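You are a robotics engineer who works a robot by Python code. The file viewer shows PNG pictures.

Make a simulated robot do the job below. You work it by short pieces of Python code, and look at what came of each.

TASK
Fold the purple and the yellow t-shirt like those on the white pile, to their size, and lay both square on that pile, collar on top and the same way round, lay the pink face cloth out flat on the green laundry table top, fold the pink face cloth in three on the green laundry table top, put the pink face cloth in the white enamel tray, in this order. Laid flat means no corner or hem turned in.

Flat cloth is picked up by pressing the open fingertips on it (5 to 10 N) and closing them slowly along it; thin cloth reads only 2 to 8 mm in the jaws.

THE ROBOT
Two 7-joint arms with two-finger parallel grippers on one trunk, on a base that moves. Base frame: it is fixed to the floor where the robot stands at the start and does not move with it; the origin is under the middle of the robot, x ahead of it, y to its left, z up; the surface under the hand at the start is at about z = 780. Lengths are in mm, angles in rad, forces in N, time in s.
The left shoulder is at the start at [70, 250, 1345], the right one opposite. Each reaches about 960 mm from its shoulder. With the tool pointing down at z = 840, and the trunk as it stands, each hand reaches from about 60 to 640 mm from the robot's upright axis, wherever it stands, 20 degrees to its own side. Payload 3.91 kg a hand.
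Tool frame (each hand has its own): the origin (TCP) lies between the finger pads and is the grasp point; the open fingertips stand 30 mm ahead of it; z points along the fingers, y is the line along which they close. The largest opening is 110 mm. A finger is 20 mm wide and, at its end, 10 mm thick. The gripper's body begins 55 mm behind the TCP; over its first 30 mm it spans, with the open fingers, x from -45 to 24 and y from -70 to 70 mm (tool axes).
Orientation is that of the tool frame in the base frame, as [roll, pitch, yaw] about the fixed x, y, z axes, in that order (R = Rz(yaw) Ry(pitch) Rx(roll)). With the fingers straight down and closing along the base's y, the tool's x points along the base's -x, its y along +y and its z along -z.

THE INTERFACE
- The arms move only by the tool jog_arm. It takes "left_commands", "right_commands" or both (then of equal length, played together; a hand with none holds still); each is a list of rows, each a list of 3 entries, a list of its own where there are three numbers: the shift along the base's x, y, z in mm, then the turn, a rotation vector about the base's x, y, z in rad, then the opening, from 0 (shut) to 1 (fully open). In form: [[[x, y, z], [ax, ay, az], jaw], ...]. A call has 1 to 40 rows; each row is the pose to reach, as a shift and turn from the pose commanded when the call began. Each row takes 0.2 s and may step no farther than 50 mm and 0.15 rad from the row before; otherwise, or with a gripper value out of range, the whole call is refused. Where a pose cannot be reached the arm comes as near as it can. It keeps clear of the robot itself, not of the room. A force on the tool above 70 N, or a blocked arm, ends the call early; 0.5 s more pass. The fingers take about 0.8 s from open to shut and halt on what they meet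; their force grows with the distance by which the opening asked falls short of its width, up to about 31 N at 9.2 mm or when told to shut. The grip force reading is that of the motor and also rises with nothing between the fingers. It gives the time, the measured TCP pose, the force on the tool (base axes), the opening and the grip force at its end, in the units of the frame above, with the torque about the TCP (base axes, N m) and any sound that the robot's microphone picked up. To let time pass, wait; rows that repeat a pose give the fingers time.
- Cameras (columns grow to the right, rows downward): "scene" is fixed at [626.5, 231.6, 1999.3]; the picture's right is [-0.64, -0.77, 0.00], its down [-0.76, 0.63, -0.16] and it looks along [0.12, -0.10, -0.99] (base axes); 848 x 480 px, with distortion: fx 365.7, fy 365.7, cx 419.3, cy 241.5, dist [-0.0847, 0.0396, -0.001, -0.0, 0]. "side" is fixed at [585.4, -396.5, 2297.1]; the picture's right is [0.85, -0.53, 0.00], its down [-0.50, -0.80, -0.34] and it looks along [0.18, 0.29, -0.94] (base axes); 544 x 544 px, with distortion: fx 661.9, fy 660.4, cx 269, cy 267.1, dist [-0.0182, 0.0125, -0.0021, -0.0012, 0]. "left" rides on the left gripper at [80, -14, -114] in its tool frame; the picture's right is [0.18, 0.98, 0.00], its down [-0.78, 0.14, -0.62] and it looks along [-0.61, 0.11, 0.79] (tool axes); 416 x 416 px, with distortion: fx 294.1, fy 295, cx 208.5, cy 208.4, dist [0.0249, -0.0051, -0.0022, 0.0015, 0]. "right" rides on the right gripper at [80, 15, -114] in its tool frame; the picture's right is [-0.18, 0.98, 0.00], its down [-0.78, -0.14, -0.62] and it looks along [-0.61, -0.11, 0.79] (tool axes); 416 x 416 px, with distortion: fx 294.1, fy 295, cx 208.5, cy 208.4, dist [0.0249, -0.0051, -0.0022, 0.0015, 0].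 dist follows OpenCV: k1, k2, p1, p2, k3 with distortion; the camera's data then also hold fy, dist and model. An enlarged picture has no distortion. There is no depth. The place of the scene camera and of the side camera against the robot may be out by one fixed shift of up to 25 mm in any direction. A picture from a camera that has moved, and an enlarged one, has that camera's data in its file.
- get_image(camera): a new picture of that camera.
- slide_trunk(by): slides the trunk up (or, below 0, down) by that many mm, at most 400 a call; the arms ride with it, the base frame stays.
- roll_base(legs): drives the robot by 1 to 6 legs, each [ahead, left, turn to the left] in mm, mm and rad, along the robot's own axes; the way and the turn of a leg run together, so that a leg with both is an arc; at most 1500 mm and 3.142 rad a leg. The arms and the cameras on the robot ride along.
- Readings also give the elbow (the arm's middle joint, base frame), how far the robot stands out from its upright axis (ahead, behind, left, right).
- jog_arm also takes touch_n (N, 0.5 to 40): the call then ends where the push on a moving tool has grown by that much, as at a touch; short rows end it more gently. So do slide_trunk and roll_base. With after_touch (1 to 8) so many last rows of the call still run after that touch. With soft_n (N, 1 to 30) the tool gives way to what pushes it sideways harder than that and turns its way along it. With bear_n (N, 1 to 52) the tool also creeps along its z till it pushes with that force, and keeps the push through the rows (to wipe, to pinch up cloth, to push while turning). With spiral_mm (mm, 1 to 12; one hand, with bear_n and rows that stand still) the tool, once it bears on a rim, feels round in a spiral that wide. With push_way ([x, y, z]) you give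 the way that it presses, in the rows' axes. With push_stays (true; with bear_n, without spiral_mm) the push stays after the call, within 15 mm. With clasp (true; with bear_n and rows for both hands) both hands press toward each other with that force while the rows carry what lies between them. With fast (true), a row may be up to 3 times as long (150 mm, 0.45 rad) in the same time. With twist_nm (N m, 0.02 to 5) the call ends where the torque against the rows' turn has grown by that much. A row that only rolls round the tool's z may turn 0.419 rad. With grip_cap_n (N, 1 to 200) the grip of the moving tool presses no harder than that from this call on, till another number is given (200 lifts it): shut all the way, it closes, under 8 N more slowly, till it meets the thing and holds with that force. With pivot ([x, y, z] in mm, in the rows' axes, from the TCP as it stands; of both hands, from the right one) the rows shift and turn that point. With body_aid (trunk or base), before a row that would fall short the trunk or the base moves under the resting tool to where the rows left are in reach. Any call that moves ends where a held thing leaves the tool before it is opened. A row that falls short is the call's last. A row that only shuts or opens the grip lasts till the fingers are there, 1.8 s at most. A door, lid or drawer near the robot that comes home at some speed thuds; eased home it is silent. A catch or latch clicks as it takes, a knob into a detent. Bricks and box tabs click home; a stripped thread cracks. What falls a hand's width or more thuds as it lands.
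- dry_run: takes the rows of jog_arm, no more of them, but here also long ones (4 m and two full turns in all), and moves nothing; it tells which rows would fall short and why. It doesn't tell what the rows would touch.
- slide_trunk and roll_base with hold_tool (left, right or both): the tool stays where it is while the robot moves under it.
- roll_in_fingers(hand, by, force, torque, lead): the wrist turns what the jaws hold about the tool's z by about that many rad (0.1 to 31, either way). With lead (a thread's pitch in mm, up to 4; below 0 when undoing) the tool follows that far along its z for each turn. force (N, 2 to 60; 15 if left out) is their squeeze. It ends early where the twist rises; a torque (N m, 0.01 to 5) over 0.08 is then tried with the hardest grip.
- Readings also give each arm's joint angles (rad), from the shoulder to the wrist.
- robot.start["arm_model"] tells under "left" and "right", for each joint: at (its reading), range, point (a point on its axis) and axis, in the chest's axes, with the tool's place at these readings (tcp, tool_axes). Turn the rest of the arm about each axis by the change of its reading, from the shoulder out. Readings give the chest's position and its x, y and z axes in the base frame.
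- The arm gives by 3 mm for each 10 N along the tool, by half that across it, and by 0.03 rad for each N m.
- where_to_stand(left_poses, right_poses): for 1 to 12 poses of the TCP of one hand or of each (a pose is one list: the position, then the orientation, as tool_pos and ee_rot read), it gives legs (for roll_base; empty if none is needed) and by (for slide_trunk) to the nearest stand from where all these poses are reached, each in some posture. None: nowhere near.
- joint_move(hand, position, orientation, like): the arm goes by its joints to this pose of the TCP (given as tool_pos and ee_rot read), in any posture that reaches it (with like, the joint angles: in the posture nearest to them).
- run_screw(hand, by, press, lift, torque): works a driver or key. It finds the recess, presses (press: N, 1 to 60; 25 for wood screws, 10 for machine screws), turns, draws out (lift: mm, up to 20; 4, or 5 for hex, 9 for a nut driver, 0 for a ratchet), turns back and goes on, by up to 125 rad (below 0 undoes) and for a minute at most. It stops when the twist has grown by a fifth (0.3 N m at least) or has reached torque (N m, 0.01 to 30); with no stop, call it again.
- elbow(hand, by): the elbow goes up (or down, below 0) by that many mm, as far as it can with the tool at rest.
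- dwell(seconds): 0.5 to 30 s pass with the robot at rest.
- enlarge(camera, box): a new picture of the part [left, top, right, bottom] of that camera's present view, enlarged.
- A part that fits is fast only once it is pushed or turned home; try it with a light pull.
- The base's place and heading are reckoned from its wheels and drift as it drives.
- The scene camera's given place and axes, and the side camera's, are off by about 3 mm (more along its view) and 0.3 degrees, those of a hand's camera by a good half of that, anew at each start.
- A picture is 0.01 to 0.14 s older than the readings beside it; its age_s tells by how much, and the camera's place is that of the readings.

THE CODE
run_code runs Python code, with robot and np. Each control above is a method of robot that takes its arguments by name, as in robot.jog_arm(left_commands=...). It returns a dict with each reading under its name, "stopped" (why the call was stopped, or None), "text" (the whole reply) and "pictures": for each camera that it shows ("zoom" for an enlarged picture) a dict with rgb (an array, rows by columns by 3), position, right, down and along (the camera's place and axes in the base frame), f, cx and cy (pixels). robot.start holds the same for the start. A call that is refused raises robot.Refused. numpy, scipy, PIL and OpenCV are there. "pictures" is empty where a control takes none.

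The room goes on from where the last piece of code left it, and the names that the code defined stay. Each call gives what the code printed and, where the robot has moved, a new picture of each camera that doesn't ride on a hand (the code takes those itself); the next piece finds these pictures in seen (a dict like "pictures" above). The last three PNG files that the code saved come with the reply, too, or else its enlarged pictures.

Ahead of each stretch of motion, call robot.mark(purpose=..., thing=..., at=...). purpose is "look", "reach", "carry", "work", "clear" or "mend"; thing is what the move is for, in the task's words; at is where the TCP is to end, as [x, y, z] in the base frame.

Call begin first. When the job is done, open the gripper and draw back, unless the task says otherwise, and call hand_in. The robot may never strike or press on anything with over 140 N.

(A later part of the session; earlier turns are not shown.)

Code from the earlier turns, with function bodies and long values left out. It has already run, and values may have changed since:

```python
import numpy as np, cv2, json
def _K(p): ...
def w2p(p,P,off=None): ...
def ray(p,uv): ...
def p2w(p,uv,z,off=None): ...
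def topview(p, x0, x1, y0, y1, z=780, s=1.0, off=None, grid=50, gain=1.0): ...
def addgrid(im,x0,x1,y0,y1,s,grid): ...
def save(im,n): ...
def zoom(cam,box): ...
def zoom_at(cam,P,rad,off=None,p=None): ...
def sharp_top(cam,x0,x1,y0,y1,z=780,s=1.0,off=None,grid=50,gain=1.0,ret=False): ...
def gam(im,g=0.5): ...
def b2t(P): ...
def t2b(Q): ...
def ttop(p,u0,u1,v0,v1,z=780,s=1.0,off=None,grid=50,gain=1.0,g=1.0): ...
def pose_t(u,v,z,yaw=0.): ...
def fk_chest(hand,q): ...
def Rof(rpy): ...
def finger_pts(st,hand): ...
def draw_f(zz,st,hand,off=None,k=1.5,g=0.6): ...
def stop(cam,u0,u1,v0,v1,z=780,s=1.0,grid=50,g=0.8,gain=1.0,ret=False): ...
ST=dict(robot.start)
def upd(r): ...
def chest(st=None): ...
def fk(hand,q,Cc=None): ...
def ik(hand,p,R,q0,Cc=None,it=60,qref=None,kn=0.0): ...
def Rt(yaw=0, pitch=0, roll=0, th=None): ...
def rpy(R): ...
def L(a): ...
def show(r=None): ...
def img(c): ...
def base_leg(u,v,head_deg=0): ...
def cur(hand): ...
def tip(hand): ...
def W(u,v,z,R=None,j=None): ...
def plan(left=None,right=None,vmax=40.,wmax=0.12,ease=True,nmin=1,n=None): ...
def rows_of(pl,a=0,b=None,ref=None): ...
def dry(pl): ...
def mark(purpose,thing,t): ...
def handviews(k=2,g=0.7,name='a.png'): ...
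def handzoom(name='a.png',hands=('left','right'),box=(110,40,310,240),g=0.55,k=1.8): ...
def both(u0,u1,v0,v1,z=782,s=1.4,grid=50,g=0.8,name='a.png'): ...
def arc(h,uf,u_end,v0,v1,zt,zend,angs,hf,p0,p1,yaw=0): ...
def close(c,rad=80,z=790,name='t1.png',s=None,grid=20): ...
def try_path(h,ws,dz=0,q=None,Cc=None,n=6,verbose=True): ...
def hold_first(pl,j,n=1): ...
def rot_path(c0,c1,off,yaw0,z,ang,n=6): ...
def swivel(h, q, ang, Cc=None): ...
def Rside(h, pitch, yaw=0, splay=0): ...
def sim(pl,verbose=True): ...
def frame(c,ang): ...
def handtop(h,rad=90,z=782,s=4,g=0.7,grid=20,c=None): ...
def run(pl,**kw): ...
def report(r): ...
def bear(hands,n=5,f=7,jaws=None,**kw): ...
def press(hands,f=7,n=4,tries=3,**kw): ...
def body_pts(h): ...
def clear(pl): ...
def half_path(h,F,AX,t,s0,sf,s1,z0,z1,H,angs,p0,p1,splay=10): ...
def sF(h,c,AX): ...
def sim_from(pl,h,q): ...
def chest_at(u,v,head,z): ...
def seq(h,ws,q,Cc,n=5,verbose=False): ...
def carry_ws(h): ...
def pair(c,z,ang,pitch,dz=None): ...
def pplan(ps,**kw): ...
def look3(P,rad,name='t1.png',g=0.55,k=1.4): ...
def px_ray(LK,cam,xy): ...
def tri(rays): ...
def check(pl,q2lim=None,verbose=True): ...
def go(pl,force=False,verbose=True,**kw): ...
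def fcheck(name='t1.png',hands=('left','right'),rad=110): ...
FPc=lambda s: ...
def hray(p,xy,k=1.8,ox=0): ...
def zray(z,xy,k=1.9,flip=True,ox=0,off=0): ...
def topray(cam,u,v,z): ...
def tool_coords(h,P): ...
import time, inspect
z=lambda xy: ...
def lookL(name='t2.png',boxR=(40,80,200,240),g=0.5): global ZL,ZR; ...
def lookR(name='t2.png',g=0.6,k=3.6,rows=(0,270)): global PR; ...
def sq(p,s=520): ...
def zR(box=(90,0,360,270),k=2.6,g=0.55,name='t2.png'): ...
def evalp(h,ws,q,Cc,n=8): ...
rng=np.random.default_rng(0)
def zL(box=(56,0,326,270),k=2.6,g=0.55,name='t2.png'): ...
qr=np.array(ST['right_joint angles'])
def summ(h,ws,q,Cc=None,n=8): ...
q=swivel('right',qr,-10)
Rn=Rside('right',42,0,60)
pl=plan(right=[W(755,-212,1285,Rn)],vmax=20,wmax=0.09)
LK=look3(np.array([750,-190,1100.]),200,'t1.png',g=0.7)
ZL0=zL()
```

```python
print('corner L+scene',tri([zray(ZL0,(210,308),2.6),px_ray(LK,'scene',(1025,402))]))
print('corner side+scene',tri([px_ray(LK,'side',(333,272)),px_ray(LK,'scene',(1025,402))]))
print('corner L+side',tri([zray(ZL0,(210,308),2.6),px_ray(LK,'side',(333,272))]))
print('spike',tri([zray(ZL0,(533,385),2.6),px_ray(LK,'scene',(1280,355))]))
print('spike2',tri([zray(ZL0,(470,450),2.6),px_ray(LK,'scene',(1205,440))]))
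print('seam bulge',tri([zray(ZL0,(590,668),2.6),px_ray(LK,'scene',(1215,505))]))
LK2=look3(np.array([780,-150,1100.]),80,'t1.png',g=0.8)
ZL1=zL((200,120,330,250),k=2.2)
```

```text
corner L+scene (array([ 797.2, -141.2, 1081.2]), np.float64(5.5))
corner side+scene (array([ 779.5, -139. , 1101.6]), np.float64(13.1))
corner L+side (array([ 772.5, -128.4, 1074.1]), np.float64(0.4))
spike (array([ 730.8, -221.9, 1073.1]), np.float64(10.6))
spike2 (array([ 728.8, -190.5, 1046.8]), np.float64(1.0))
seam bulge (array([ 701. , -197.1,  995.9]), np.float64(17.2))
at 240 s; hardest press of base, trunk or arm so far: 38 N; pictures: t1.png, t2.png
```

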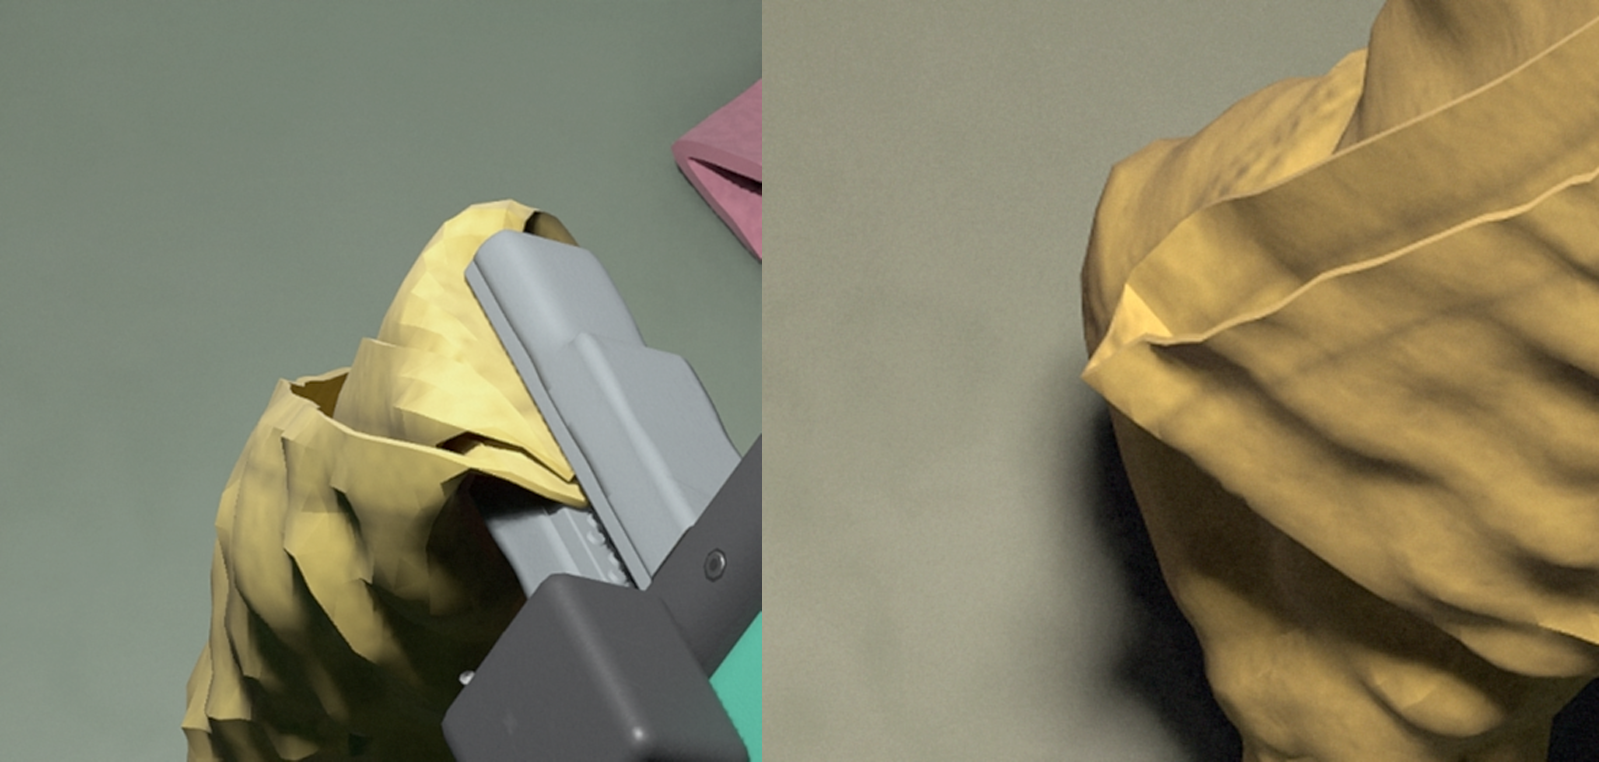

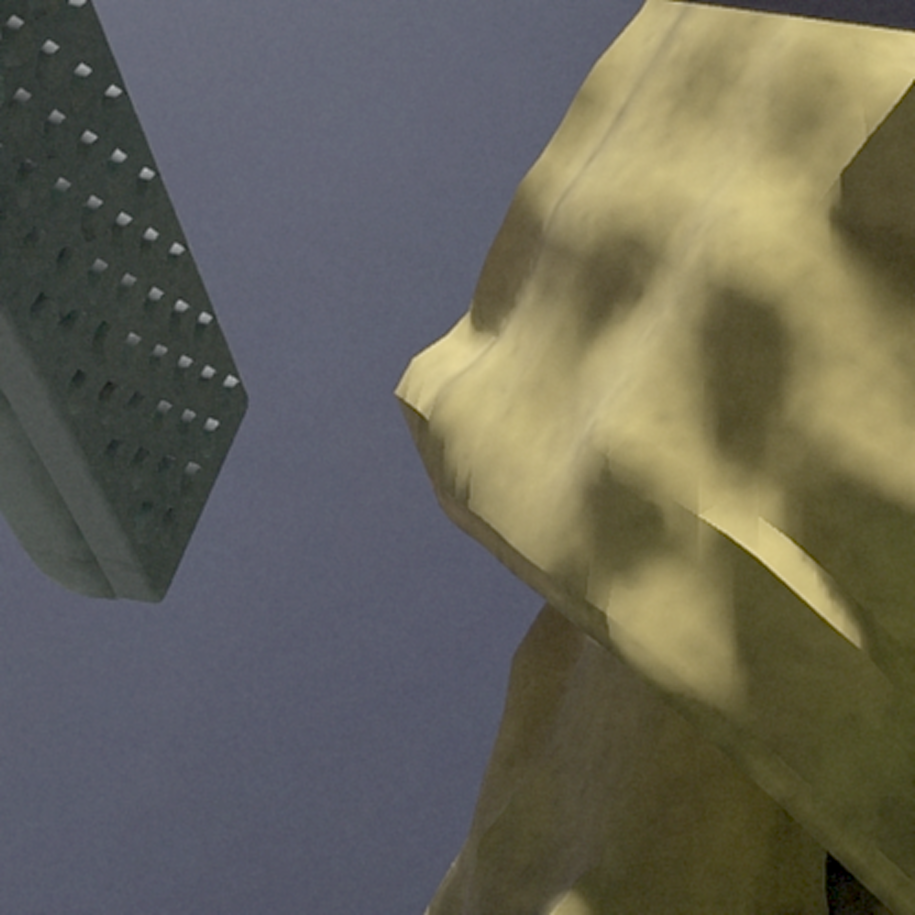

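```python
print(tri([px_ray(LK2,'side',(280,380)),px_ray(LK2,'scene',(1083,375))]),tri([zray(ZL1,(396,392),2.2),px_ray(LK2,'scene',(1083,375))]))
ql=np.array(ST['left_joint angles']); Cc=chest(); res=[]; t0=time.time()
while time.time()-t0<45:
    x=np.array([rng.uniform(580,660),rng.uniform(-150,-70),rng.uniform(1020,1150),rng.uniform(-50,0),rng.uniform(25,65),
                rng.uniform(660,760),rng.uniform(-90,-30),rng.uniform(1060,1170),rng.uniform(-90,-30),rng.uniform(20,65),
                779,-95,1120,-105,55])
    ws=[W(*x[i:i+3],Rt(*x[i+3:i+5])) for i in (0,5,10)]
    E,Q,er=evalp('left',ws,ql,Cc,6)
    res.append((E[:,3,1].max()+10*er+300*max(0,np.abs(Q[:,5]).max()-1.7),er,x,Q[-1],E[-1,3],np.abs(Q[:,5]).max()))
res.sort(key=lambda a:a[0]); print(len(res))
for a in res[:8]: print(round(a[0]),round(a[1],1),a[2][:10].round().tolist(),a[3].round(2),a[4].round(),round(a[5],2))
```

```text
(array([ 779.9, -137.6, 1101.2]), np.float64(13.5)) (array([ 797.8, -140.2, 1081.2]), np.float64(5.0))
2997
226 0.0 [656.0, -150.0, 1110.0, -1.0, 55.0, 757.0, -70.0, 1098.0, -40.0, 36.0] [ 0.48  0.17 -0.34  1.47  1.28 -1.7  -1.29] [ 483.  186. 1155.] 1.7
227 0.0 [654.0, -131.0, 1070.0, -3.0, 62.0, 698.0, -68.0, 1138.0, -47.0, 33.0] [ 0.48  0.18 -0.35  1.47  1.29 -1.69 -1.29] [ 484.  189. 1156.] 1.7
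227 0.0 [632.0, -131.0, 1058.0, -2.0, 54.0, 705.0, -84.0, 1065.0, -59.0, 27.0] [ 0.48  0.18 -0.35  1.47  1.29 -1.68 -1.29] [ 484.  191. 1156.] 1.68
228 0.0 [589.0, -144.0, 1022.0, -5.0, 51.0, 711.0, -87.0, 1092.0, -76.0, 29.0] [ 0.5   0.23 -0.42  1.47  1.35 -1.63 -1.27] [ 488.  208. 1163.] 1.63
230 0.0 [649.0, -117.0, 1145.0, -2.0, 64.0, 674.0, -87.0, 1166.0, -42.0, 44.0] [ 0.51  0.24 -0.44  1.47  1.37 -1.61 -1.27] [ 490.  215. 1166.] 1.61
230 0.0 [611.0, -124.0, 1048.0, -5.0, 57.0, 674.0, -38.0, 1149.0, -33.0, 38.0] [ 0.5   0.23 -0.42  1.47  1.35 -1.63 -1.27] [ 488.  208. 1163.] 1.63
230 0.0 [600.0, -94.0, 1024.0, -3.0, 57.0, 760.0, -58.0, 1154.0, -35.0, 35.0] [ 0.48  0.17 -0.34  1.47  1.28 -1.69 -1.29] [ 483.  186. 1155.] 1.69
231 0.0 [646.0, -135.0, 1023.0, -5.0, 63.0, 725.0, -68.0, 1080.0, -44.0, 23.0] [ 0.47  0.15 -0.31  1.47  1.26 -1.72 -1.3 ] [ 481.  179. 1153.] 1.72
at 240 s; hardest press of base, trunk or arm so far: 38 N; pictures: none, as the robot has not moved
```

```python
t=tip('right')
wsL=[W(625,-105,1065,Rt(-18,50),80),W(710,-55,1110,Rt(-52,35),66),W(782,-72,1130,Rt(-105,55),60)]
wsR=[W(*t,Rside('right',42,6,60)),W(*t,Rside('right',42,14,60)),W(*t,Rside('right',42,14,60))]
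pl=plan(left=wsL,right=wsR,vmax=35,wmax=0.12)
mark('reach','yellow t-shirt',[788,-48,1147])
r=go(pl)
if r:
    time.sleep(3)
    LK=look3(np.array([775,-130,1100.]),110,'t1.png',g=0.7); ZL0=zL()
```

```text
sim left n 22 err [0.01 0.  ] elbow v 182.0 302.0 z 1109.0 wrist u< 824.0 v -48.0 106.0 q2min 0.18 q4min 1.5 |q6| 0.39 1.51 qend [ 0.57  0.39 -0.58  1.5   1.53 -1.51 -1.25]
 sim right n 22 err [0.01 0.  ] elbow v -534.0 -528.0 z 1147.0 wrist u< 726.0 v -417.0 -406.0 q2min 0.4 q4min 1.98 |q6| 1.28 1.4 qend [ 0.37  0.42 -0.19  1.98  1.51 -1.4  -1.58]
  arms min axis distance 339.0
  body left zmin 990.0 u< 893.0 v -159.0 180.0 ['elbow-wall']
  body right zmin 1250.0 u< 813.0 v -484.0 -265.0 []
 dry: every row is in reach
NOT RUN
at 240 s; hardest press of base, trunk or arm so far: 38 N; pictures: scene, side
```

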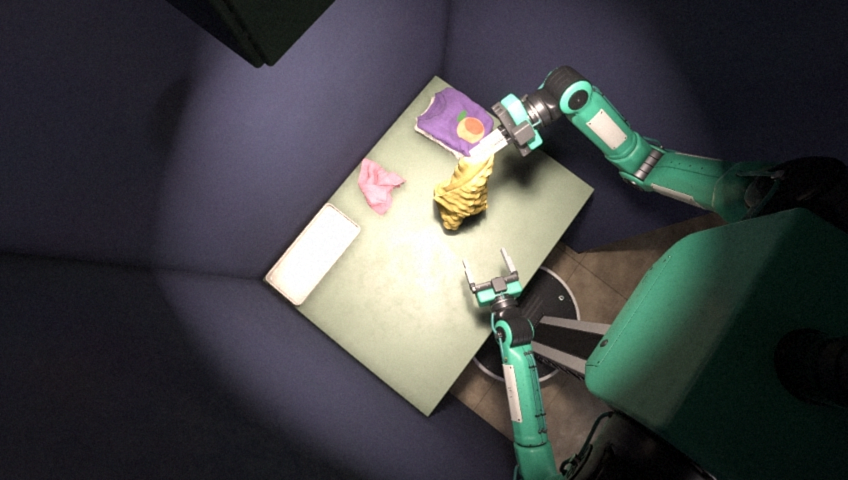

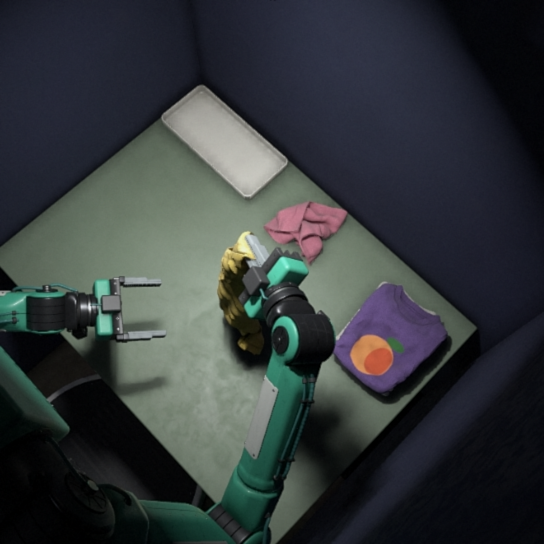

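```python
t=tip('right')
wsL=[W(625,-112,1060,Rt(-6,53),80),W(710,-62,1110,Rt(-48,33),66),W(782,-76,1130,Rt(-105,55),60)]
pl=plan(left=wsL,right=wsR,vmax=35,wmax=0.12)
res=sim(pl)
if res['left'][0][:,3,1].max()<266:
    mark('reach','yellow t-shirt',[788,-52,1147])
    r=go(pl,verbose=False)
    if r:
        time.sleep(3)
        LK=look3(np.array([775,-130,1100.]),110,'t1.png',g=0.7); ZL0=zL()
```

```text
sim left n 26 err [0.01 0.  ] elbow v 78.0 253.0 z 1100.0 wrist u< 824.0 v -91.0 100.0 q2min -0.08 q4min 1.5 |q6| 0.37 1.66 qend [ 0.5   0.26 -0.4   1.5   1.38 -1.66 -1.27]
 sim right n 26 err [0.02 0.  ] elbow v -534.0 -528.0 z 1147.0 wrist u< 726.0 v -417.0 -406.0 q2min 0.4 q4min 1.98 |q6| 1.28 1.4 qend [ 0.37  0.42 -0.19  1.98  1.51 -1.4  -1.58]
  arms min axis distance 328.0
 dry: every row is in reach
L tip [ 782.6  -76.5 1129.4] z [-0.21 -0.79 -0.58] y [ 0.97 -0.26 -0.  ] w 61.0 F [-0.  -0.1  0.2] g 0.0 elb [ 490.  226. 1166.] q [ 0.5   0.27 -0.41  1.51  1.39 -1.64 -1.26]
R tip [ 755.4 -214.8 1285.5] z [ 0.11  0.92 -0.37] y [-0.72 -0.18 -0.67] w 3.0 F [-0.   0.4  0.2] g 13.4 elb [ 442. -535. 1161.] q [ 0.36  0.42 -0.19  1.99  1.52 -1.4  -1.58]
t 245.3 base [ 221. -123.] 0.3 chest z 1496.9 stopped None
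at 245 s; hardest press of base, trunk or arm so far: 38 N; pictures: scene, side, t1.png, t2.png
```

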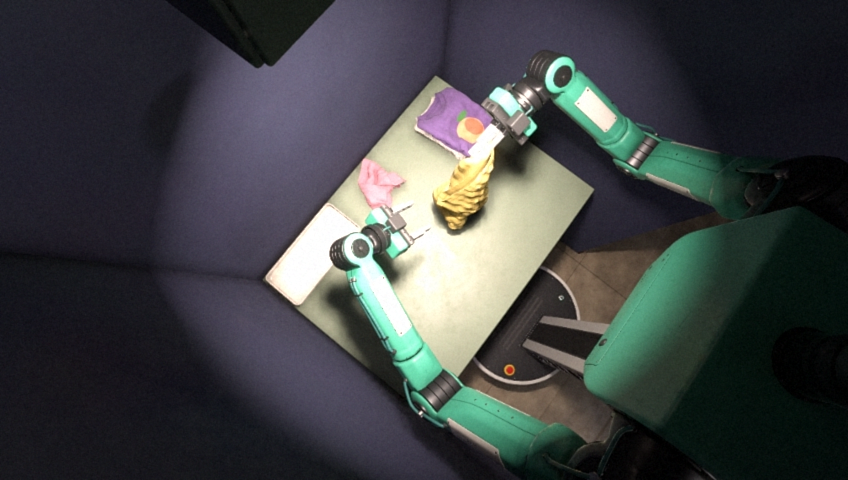

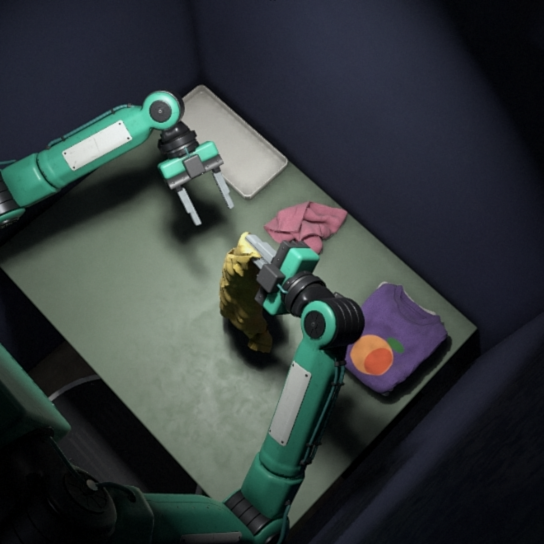

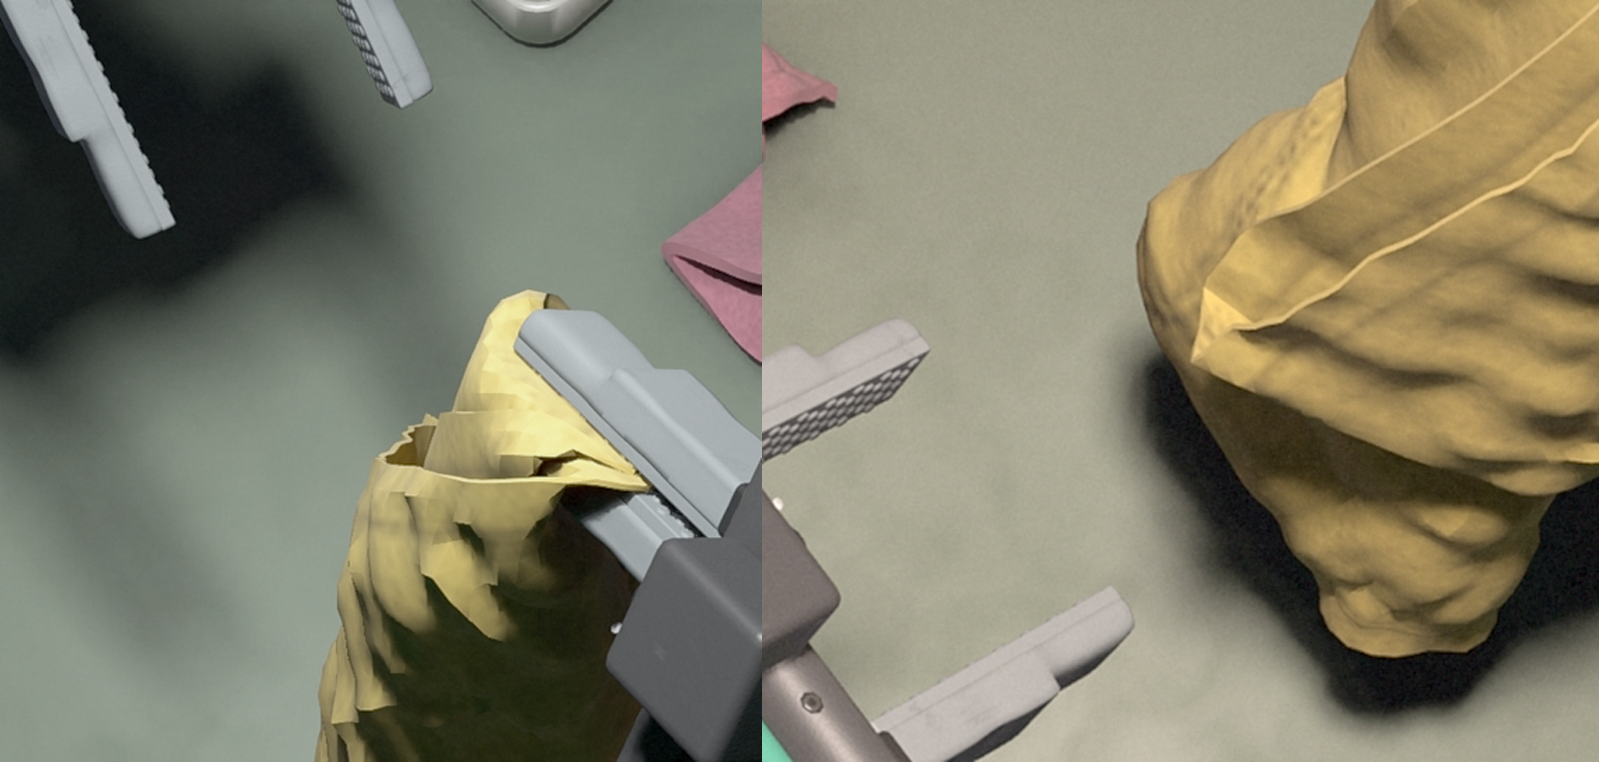

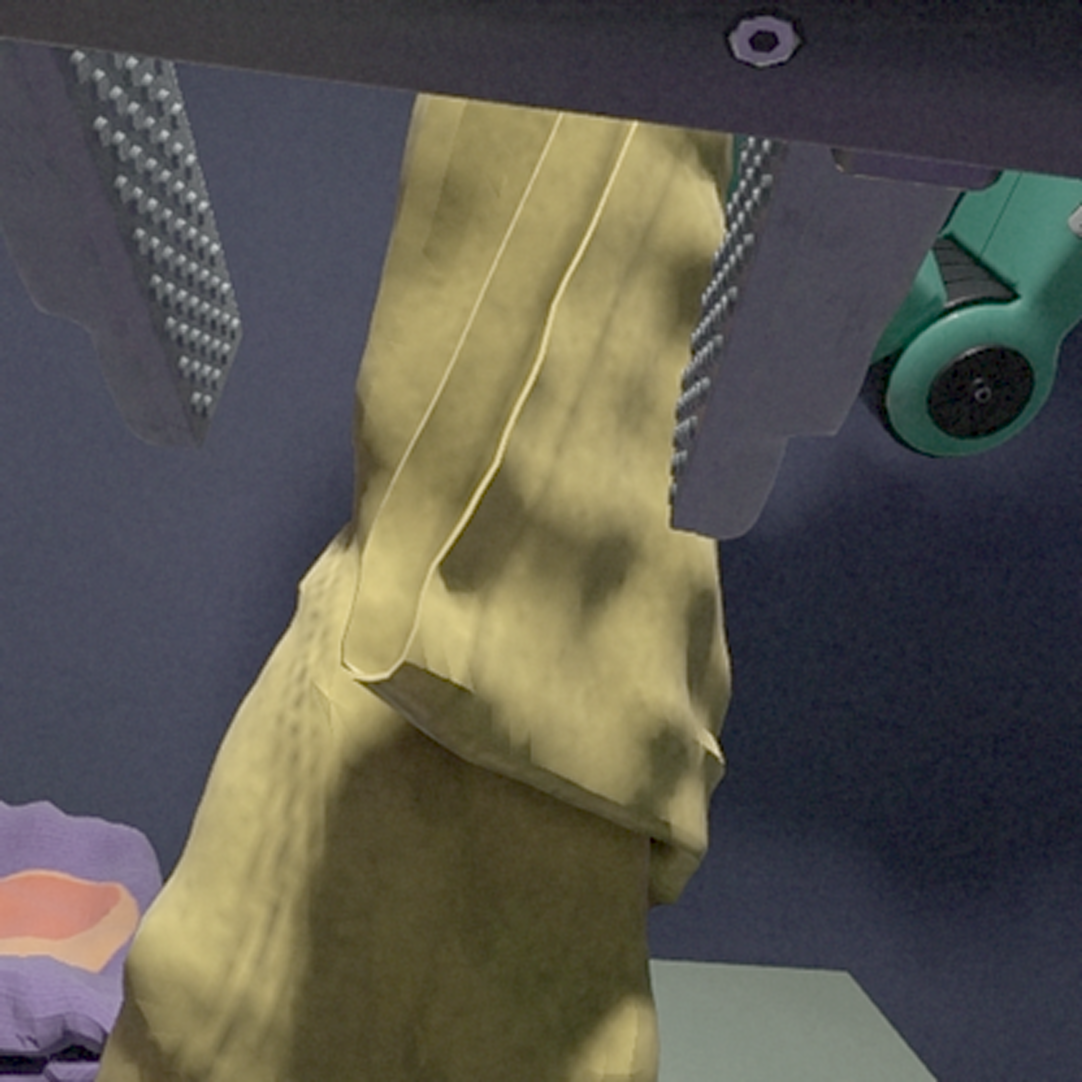

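```python
p,R=cur('left')
dd=[]
for y,xy,sxy in ((30.5,(930,350),(402,107)),(-30.5,(1113,588),(175,222))):
    P=p+R@np.array([-10,y,30.]); T,e=tri([px_ray(LK,'scene',xy),px_ray(LK,'side',sxy)]); print(b2t(P).round(1),T,e)
    o,d=px_ray(LK,'scene',xy); dd.append(o+d*((P-o)@d)-P)
dd=np.mean(dd,0); print('scene-minus-told',b2t(dd).round(1))
def sray(xy): o,d=px_ray(LK,'scene',xy); return o-dd,d
for k,(a,b) in {'corner':((362,680),(1194,362)),'back edge kink':((343,662),(1207,288)),'front kink':((432,568),(1288,312)),'seam':((600,812),(1500,485))}.items():
    C_,e=tri([zray(ZL0,a,2.6),sray(b)]); print(k,C_,e,tool_coords('left',C_))
for xy in [(400,720),(500,770),(600,812),(640,120),(560,120)]:
    o,d=zray(ZL0,xy,2.6); print(xy,[tool_coords('left',b2t(o+d*s)).round().tolist() for s in (220,250,280)])
```

```text
[ 810.5  -90.  1137.6] [ 818.1  -92.2 1138.1] 0.5
[ 751.6  -74.1 1137.6] [ 756.   -75.6 1137.9] 0.9
scene-minus-told [ 5.2 -1.6  1.1]
corner [ 779.5 -139.8 1072.5] 4.9 [ 11.   13.5 113.4]
back edge kink [ 785.1 -155.2 1071.3] 1.9 [  4.2  23.  125.1]
front kink [ 767.1 -157.6 1090.9] 4.3 [-15.8   6.2 119.5]
seam [ 713.1 -172.6 1036.1] 9.7 [ 12.6 -42.  174.4]
(400, 720) [[21.0, 8.0, 96.0], [13.0, 11.0, 125.0], [5.0, 14.0, 154.0]]
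(500, 770) [[25.0, -10.0, 99.0], [18.0, -10.0, 128.0], [10.0, -9.0, 157.0]]
(600, 812) [[29.0, -28.0, 99.0], [22.0, -30.0, 128.0], [15.0, -31.0, 157.0]]
(640, 120) [[-75.0, -18.0, 41.0], [-97.0, -19.0, 63.0], [-118.0, -19.0, 84.0]]
(560, 120) [[-74.0, -4.0, 42.0], [-95.0, -2.0, 64.0], [-116.0, -1.0, 85.0]]
at 245 s; hardest press of base, trunk or arm so far: 38 N; pictures: none, as the robot has not moved
```

```python
for k,(a,b) in {'shoulder top':((303,580),(1343,80)),'sleeve bulge':((130,960),(1140,245)),'b2':((130,960),(1150,205))}.items():
    C_,e=tri([zray(ZL0,a,2.6),sray(b)]); print(k,C_,e,tool_coords('left',C_))
Cn=np.array([780,-142,1072.]); Rl=Rt(-113,55); Rtab=b2t(Rl.T).T
GL=Cn+Rtab@np.array([-15,-8,26.]); print(GL)
pl=plan(left=[W(*(GL-48*Rtab[:,2]),Rl,62)],vmax=22)
mark('reach','yellow t-shirt',GL-30*Rtab[:,2])
r=go(pl)
if r: LK=look3(np.array([775,-140,1080.]),80,'t1.png',g=0.7); ZL1=zL()
```

```text
shoulder top [ 791.4 -213.8 1071.9] 2.6 [-27.9  44.3 169.7]
sleeve bulge [ 816.3 -172.  1000.2] 3.7 [ 57.7  57.5 172.6]
b2 [ 819.1 -182.9  994.5] 1.3 [ 56.7  63.  183.9]
[ 760.95247538 -166.39871862 1069.37429332]
 sim left n 4 err [0. 0.] elbow v 187.0 219.0 z 1167.0 wrist u< 842.0 v 36.0 88.0 q2min 0.18 q4min 1.36 |q6| 1.64 1.65 qend [ 0.55  0.18 -0.51  1.36  1.37 -1.65 -1.38]
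  body left zmin 1092.0 u< 914.0 v -117.0 160.0 []
 dry: every row is in reach
L tip [ 776.5 -129.8 1097.1] z [-0.32 -0.76 -0.57] y [ 0.92 -0.39 -0.  ] w 61.0 F [ 0.1 -0.1  0.1] g 0.1 elb [ 509.  188. 1169.] q [ 0.55  0.18 -0.51  1.36  1.37 -1.65 -1.38]
R tip [ 755.5 -215.  1285.4] z [ 0.11  0.92 -0.37] y [-0.72 -0.18 -0.67] w 3.0 F [0.1 0.3 0.3] g 13.3 elb [ 442. -535. 1161.] q [ 0.36  0.42 -0.19  1.99  1.52 -1.4  -1.58]
t 246.7 base [ 221. -123.] 0.3 chest z 1496.9 stopped None
at 247 s; hardest press of base, trunk or arm so far: 38 N; pictures: scene, side, t1.png, t2.png
```

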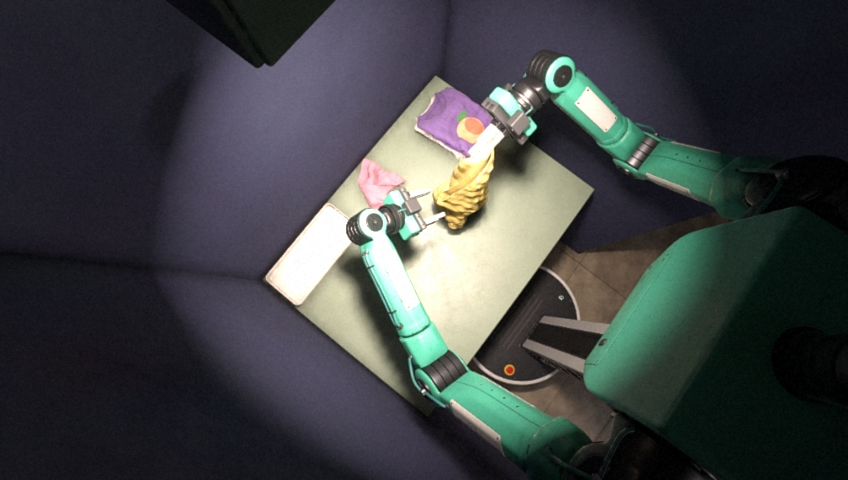

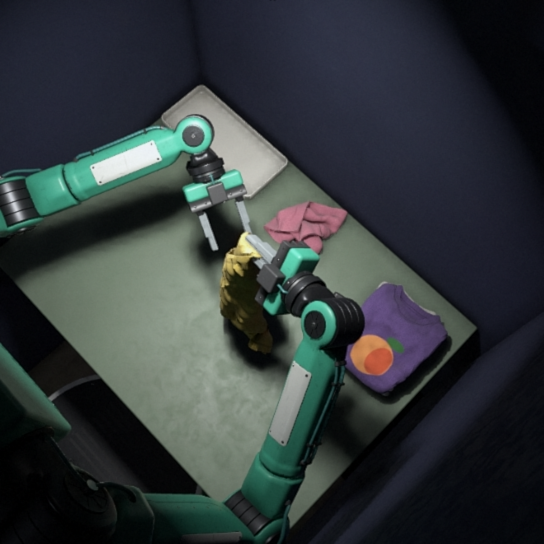

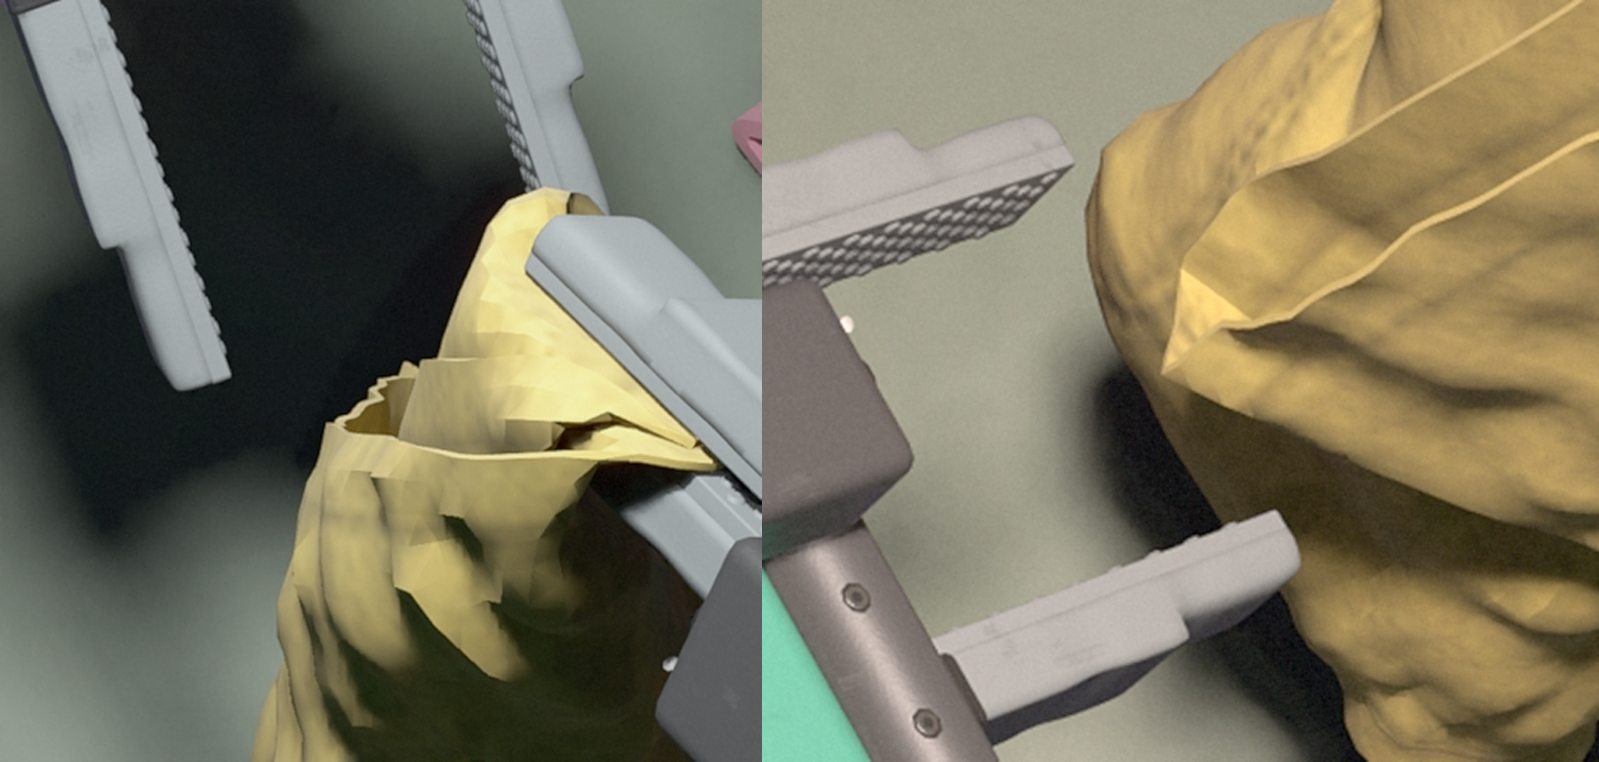

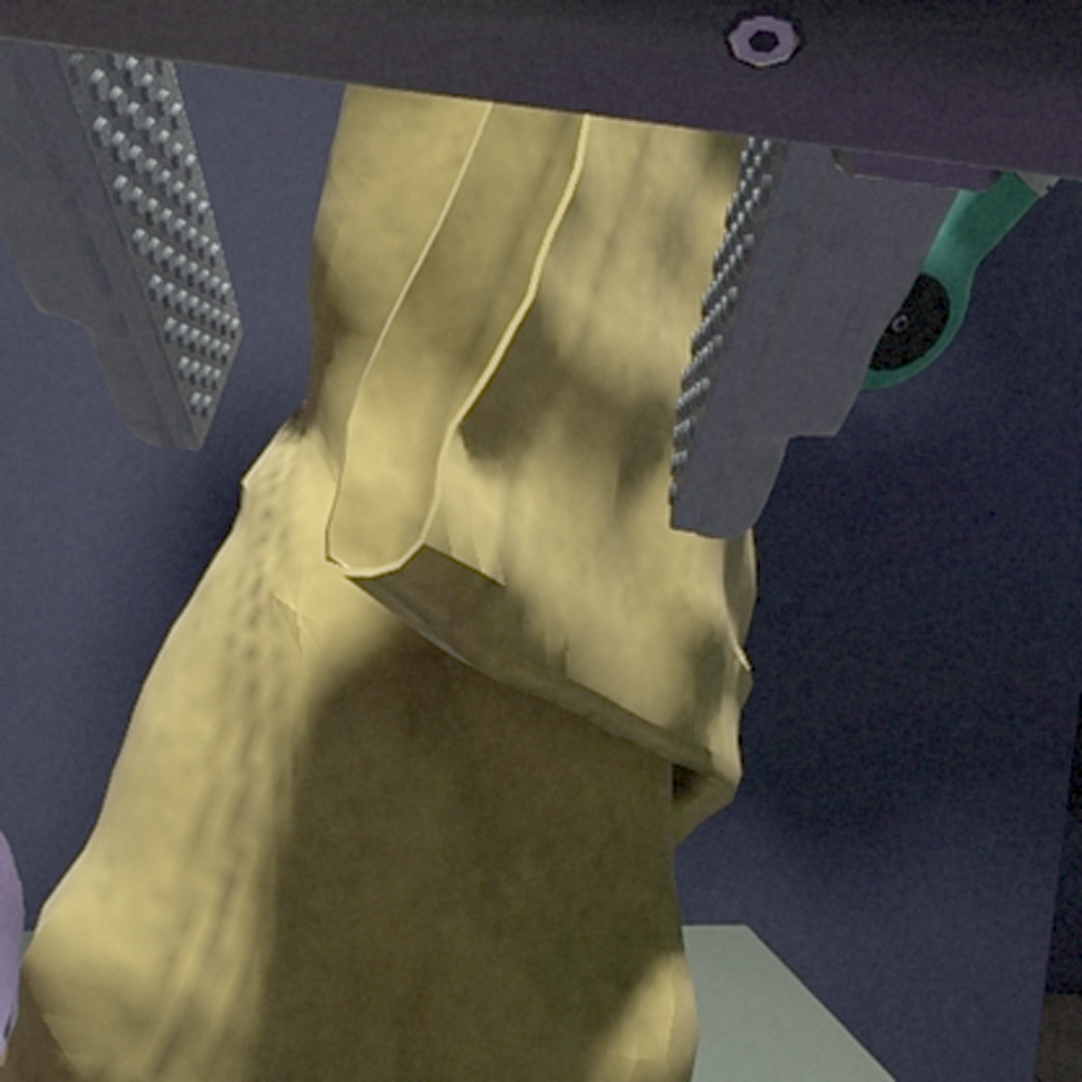

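```python
C1,e=tri([zray(ZL0,(362,680),2.6),zray(ZL1,(352,576),2.6)]); print('2 hand views',C1,e,tool_coords('left',C1))
C2,e=tri([zray(ZL1,(352,576),2.6),sray((1164,373))]); print('scene',C2,e,tool_coords('left',C2))
C3,e=tri([zray(ZL0,(432,568),2.6),zray(ZL1,(452,430),2.6)]); print('front kink',C3,e,tool_coords('left',C3))
tc=(tool_coords('left',C1)+tool_coords('left',C2))/2; p,R=cur('left')
GL=b2t(p+R@np.array([tc[0]-15,tc[1]-9,tc[2]+31])); print(GL)
if 40<tc[2]<70:
    pl=plan(left=[W(*GL,None,54)],vmax=18); r=go(pl,verbose=False)
    if r: LK=look3(np.array([775,-150,1075.]),70,'t1.png',g=0.7); ZL2=zL()
```

```text
2 hand views [ 783.3 -153.1 1070. ] 0.9 [11.5 15.4 60.9]
scene [ 781.1 -141.2 1072.2] 5.6 [15.5  8.7 51.4]
front kink [ 773.9 -144.  1095.3] 0.5 [-6.5  3.1 42.6]
[ 760.68792456 -175.03456613 1065.80247344]
 dry: every row is in reach
L tip [ 760.8 -175.4 1065.7] z [-0.32 -0.75 -0.58] y [ 0.92 -0.39 -0.  ] w 54.1 F [ 0.3 -0.3  0.3] g 0.1 elb [ 500.  162. 1160.] q [ 0.52  0.12 -0.56  1.32  1.31 -1.57 -1.4 ]
R tip [ 755.7 -215.2 1285.3] z [ 0.11  0.92 -0.37] y [-0.72 -0.18 -0.67] w 3.0 F [-0.   0.3  0.1] g 13.7 elb [ 442. -535. 1161.] q [ 0.36  0.42 -0.19  1.99  1.52 -1.4  -1.58]
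t 248.1 base [ 221. -123.] 0.3 chest z 1496.9 stopped None
at 249 s; hardest press of base, trunk or arm so far: 38 N; pictures: scene, side, t1.png, t2.png
```

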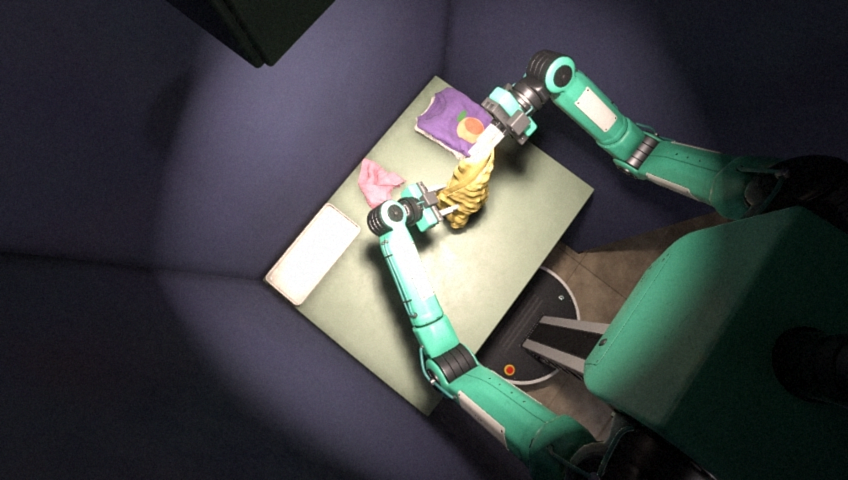

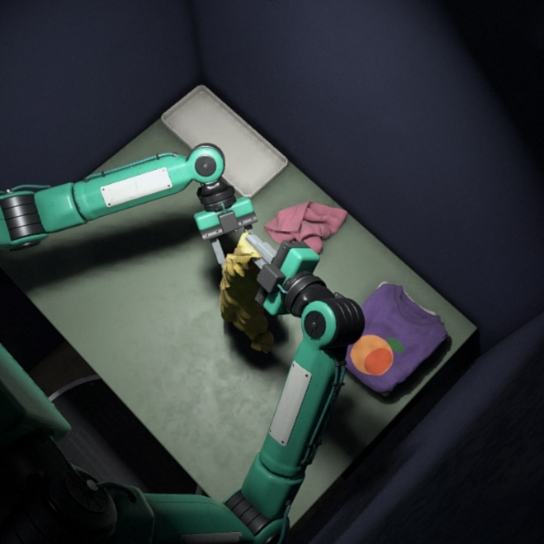

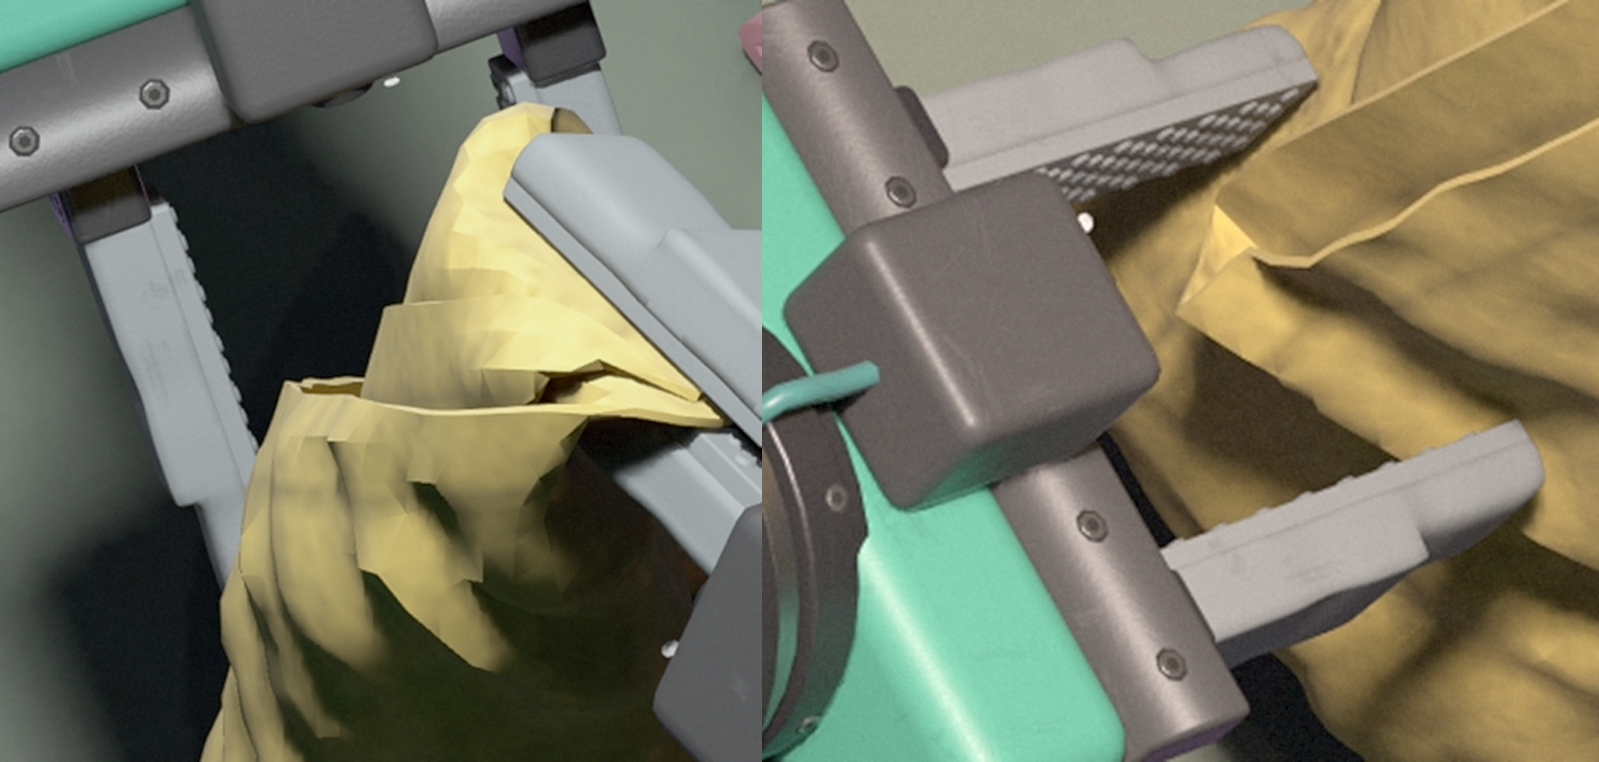

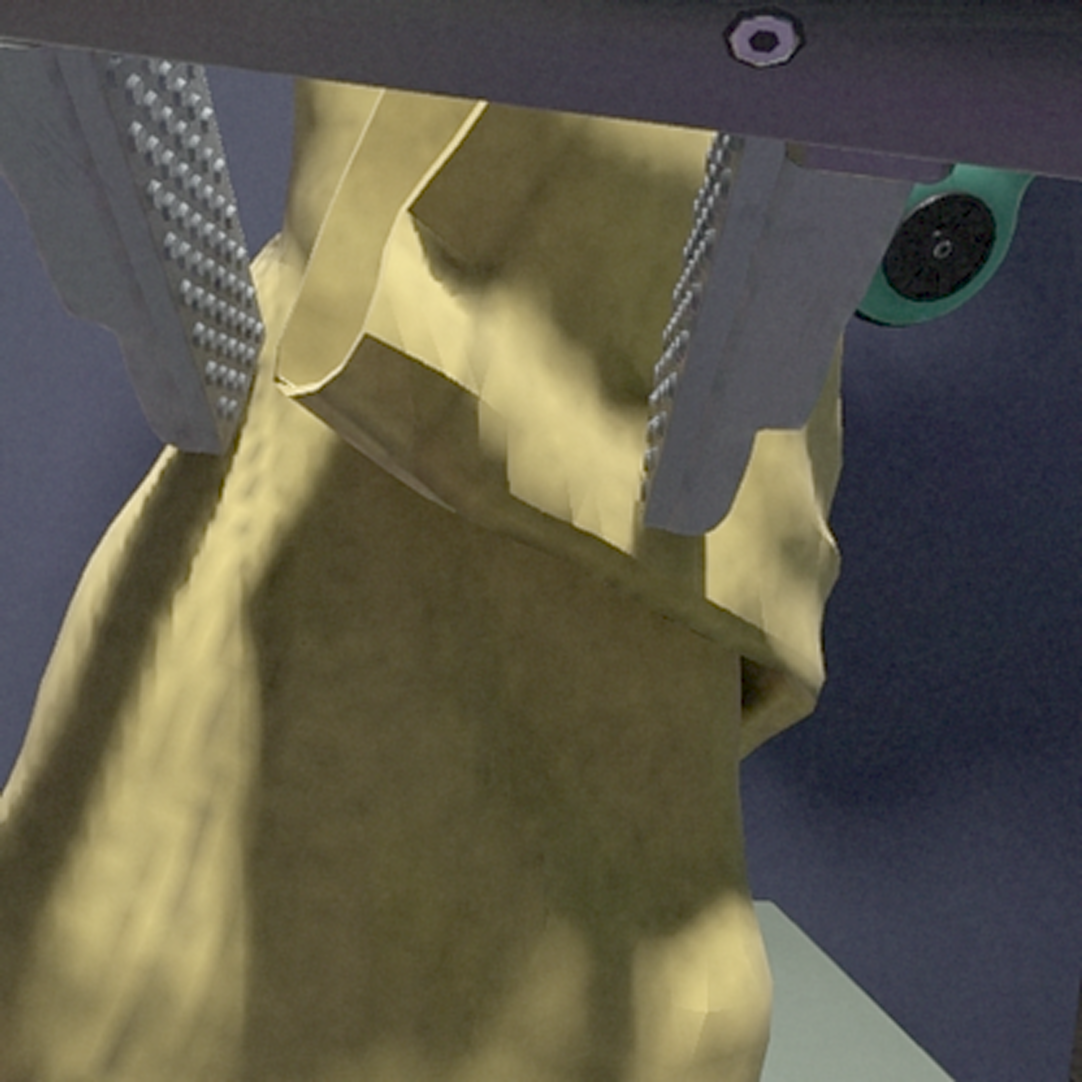

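```python
C2,e=tri([zray(ZL2,(290,393),2.6),sray((1180,315))]); tc=tool_coords('left',C2); print(C2,e,tc)
p,R=cur('left'); dz=float(np.clip(tc[2]-2,0,10))
G2=b2t(p+R@np.array([0,7,30+dz]))
pl=plan(left=[W(*(0.5*(G2+tip('left'))),None,40),W(*G2,None,22),W(*G2,None,6),W(*G2,None,0),W(*G2,None,0)],n=5,ease=False)
r=run(pl); show(); time.sleep(1)
LK=look3(np.array([775,-150,1075.]),70,'t1.png',g=0.7); ZL2=zL(k=2)
```

```text
[ 783.5 -157.2 1068.8] 5.2 [12.2 13.8  7.3]
L tip [ 765.1 -181.9 1062.6] z [-0.32 -0.76 -0.57] y [ 0.92 -0.39  0.  ] w 5.3 F [ 0.1 -0.2  0.5] g 24.5 elb [ 504.  156. 1162.] q [ 0.53  0.1  -0.56  1.29  1.31 -1.56 -1.41]
R tip [ 755.7 -215.3 1285.2] z [ 0.11  0.92 -0.37] y [-0.72 -0.18 -0.67] w 3.0 F [0.2 0.5 0. ] g 13.3 elb [ 442. -535. 1161.] q [ 0.36  0.42 -0.19  1.99  1.52 -1.4  -1.58]
t 250.4 base [ 221. -123.] 0.3 chest z 1496.8 stopped None
at 251 s; hardest press of base, trunk or arm so far: 38 N; pictures: scene, side, t1.png, t2.png
```

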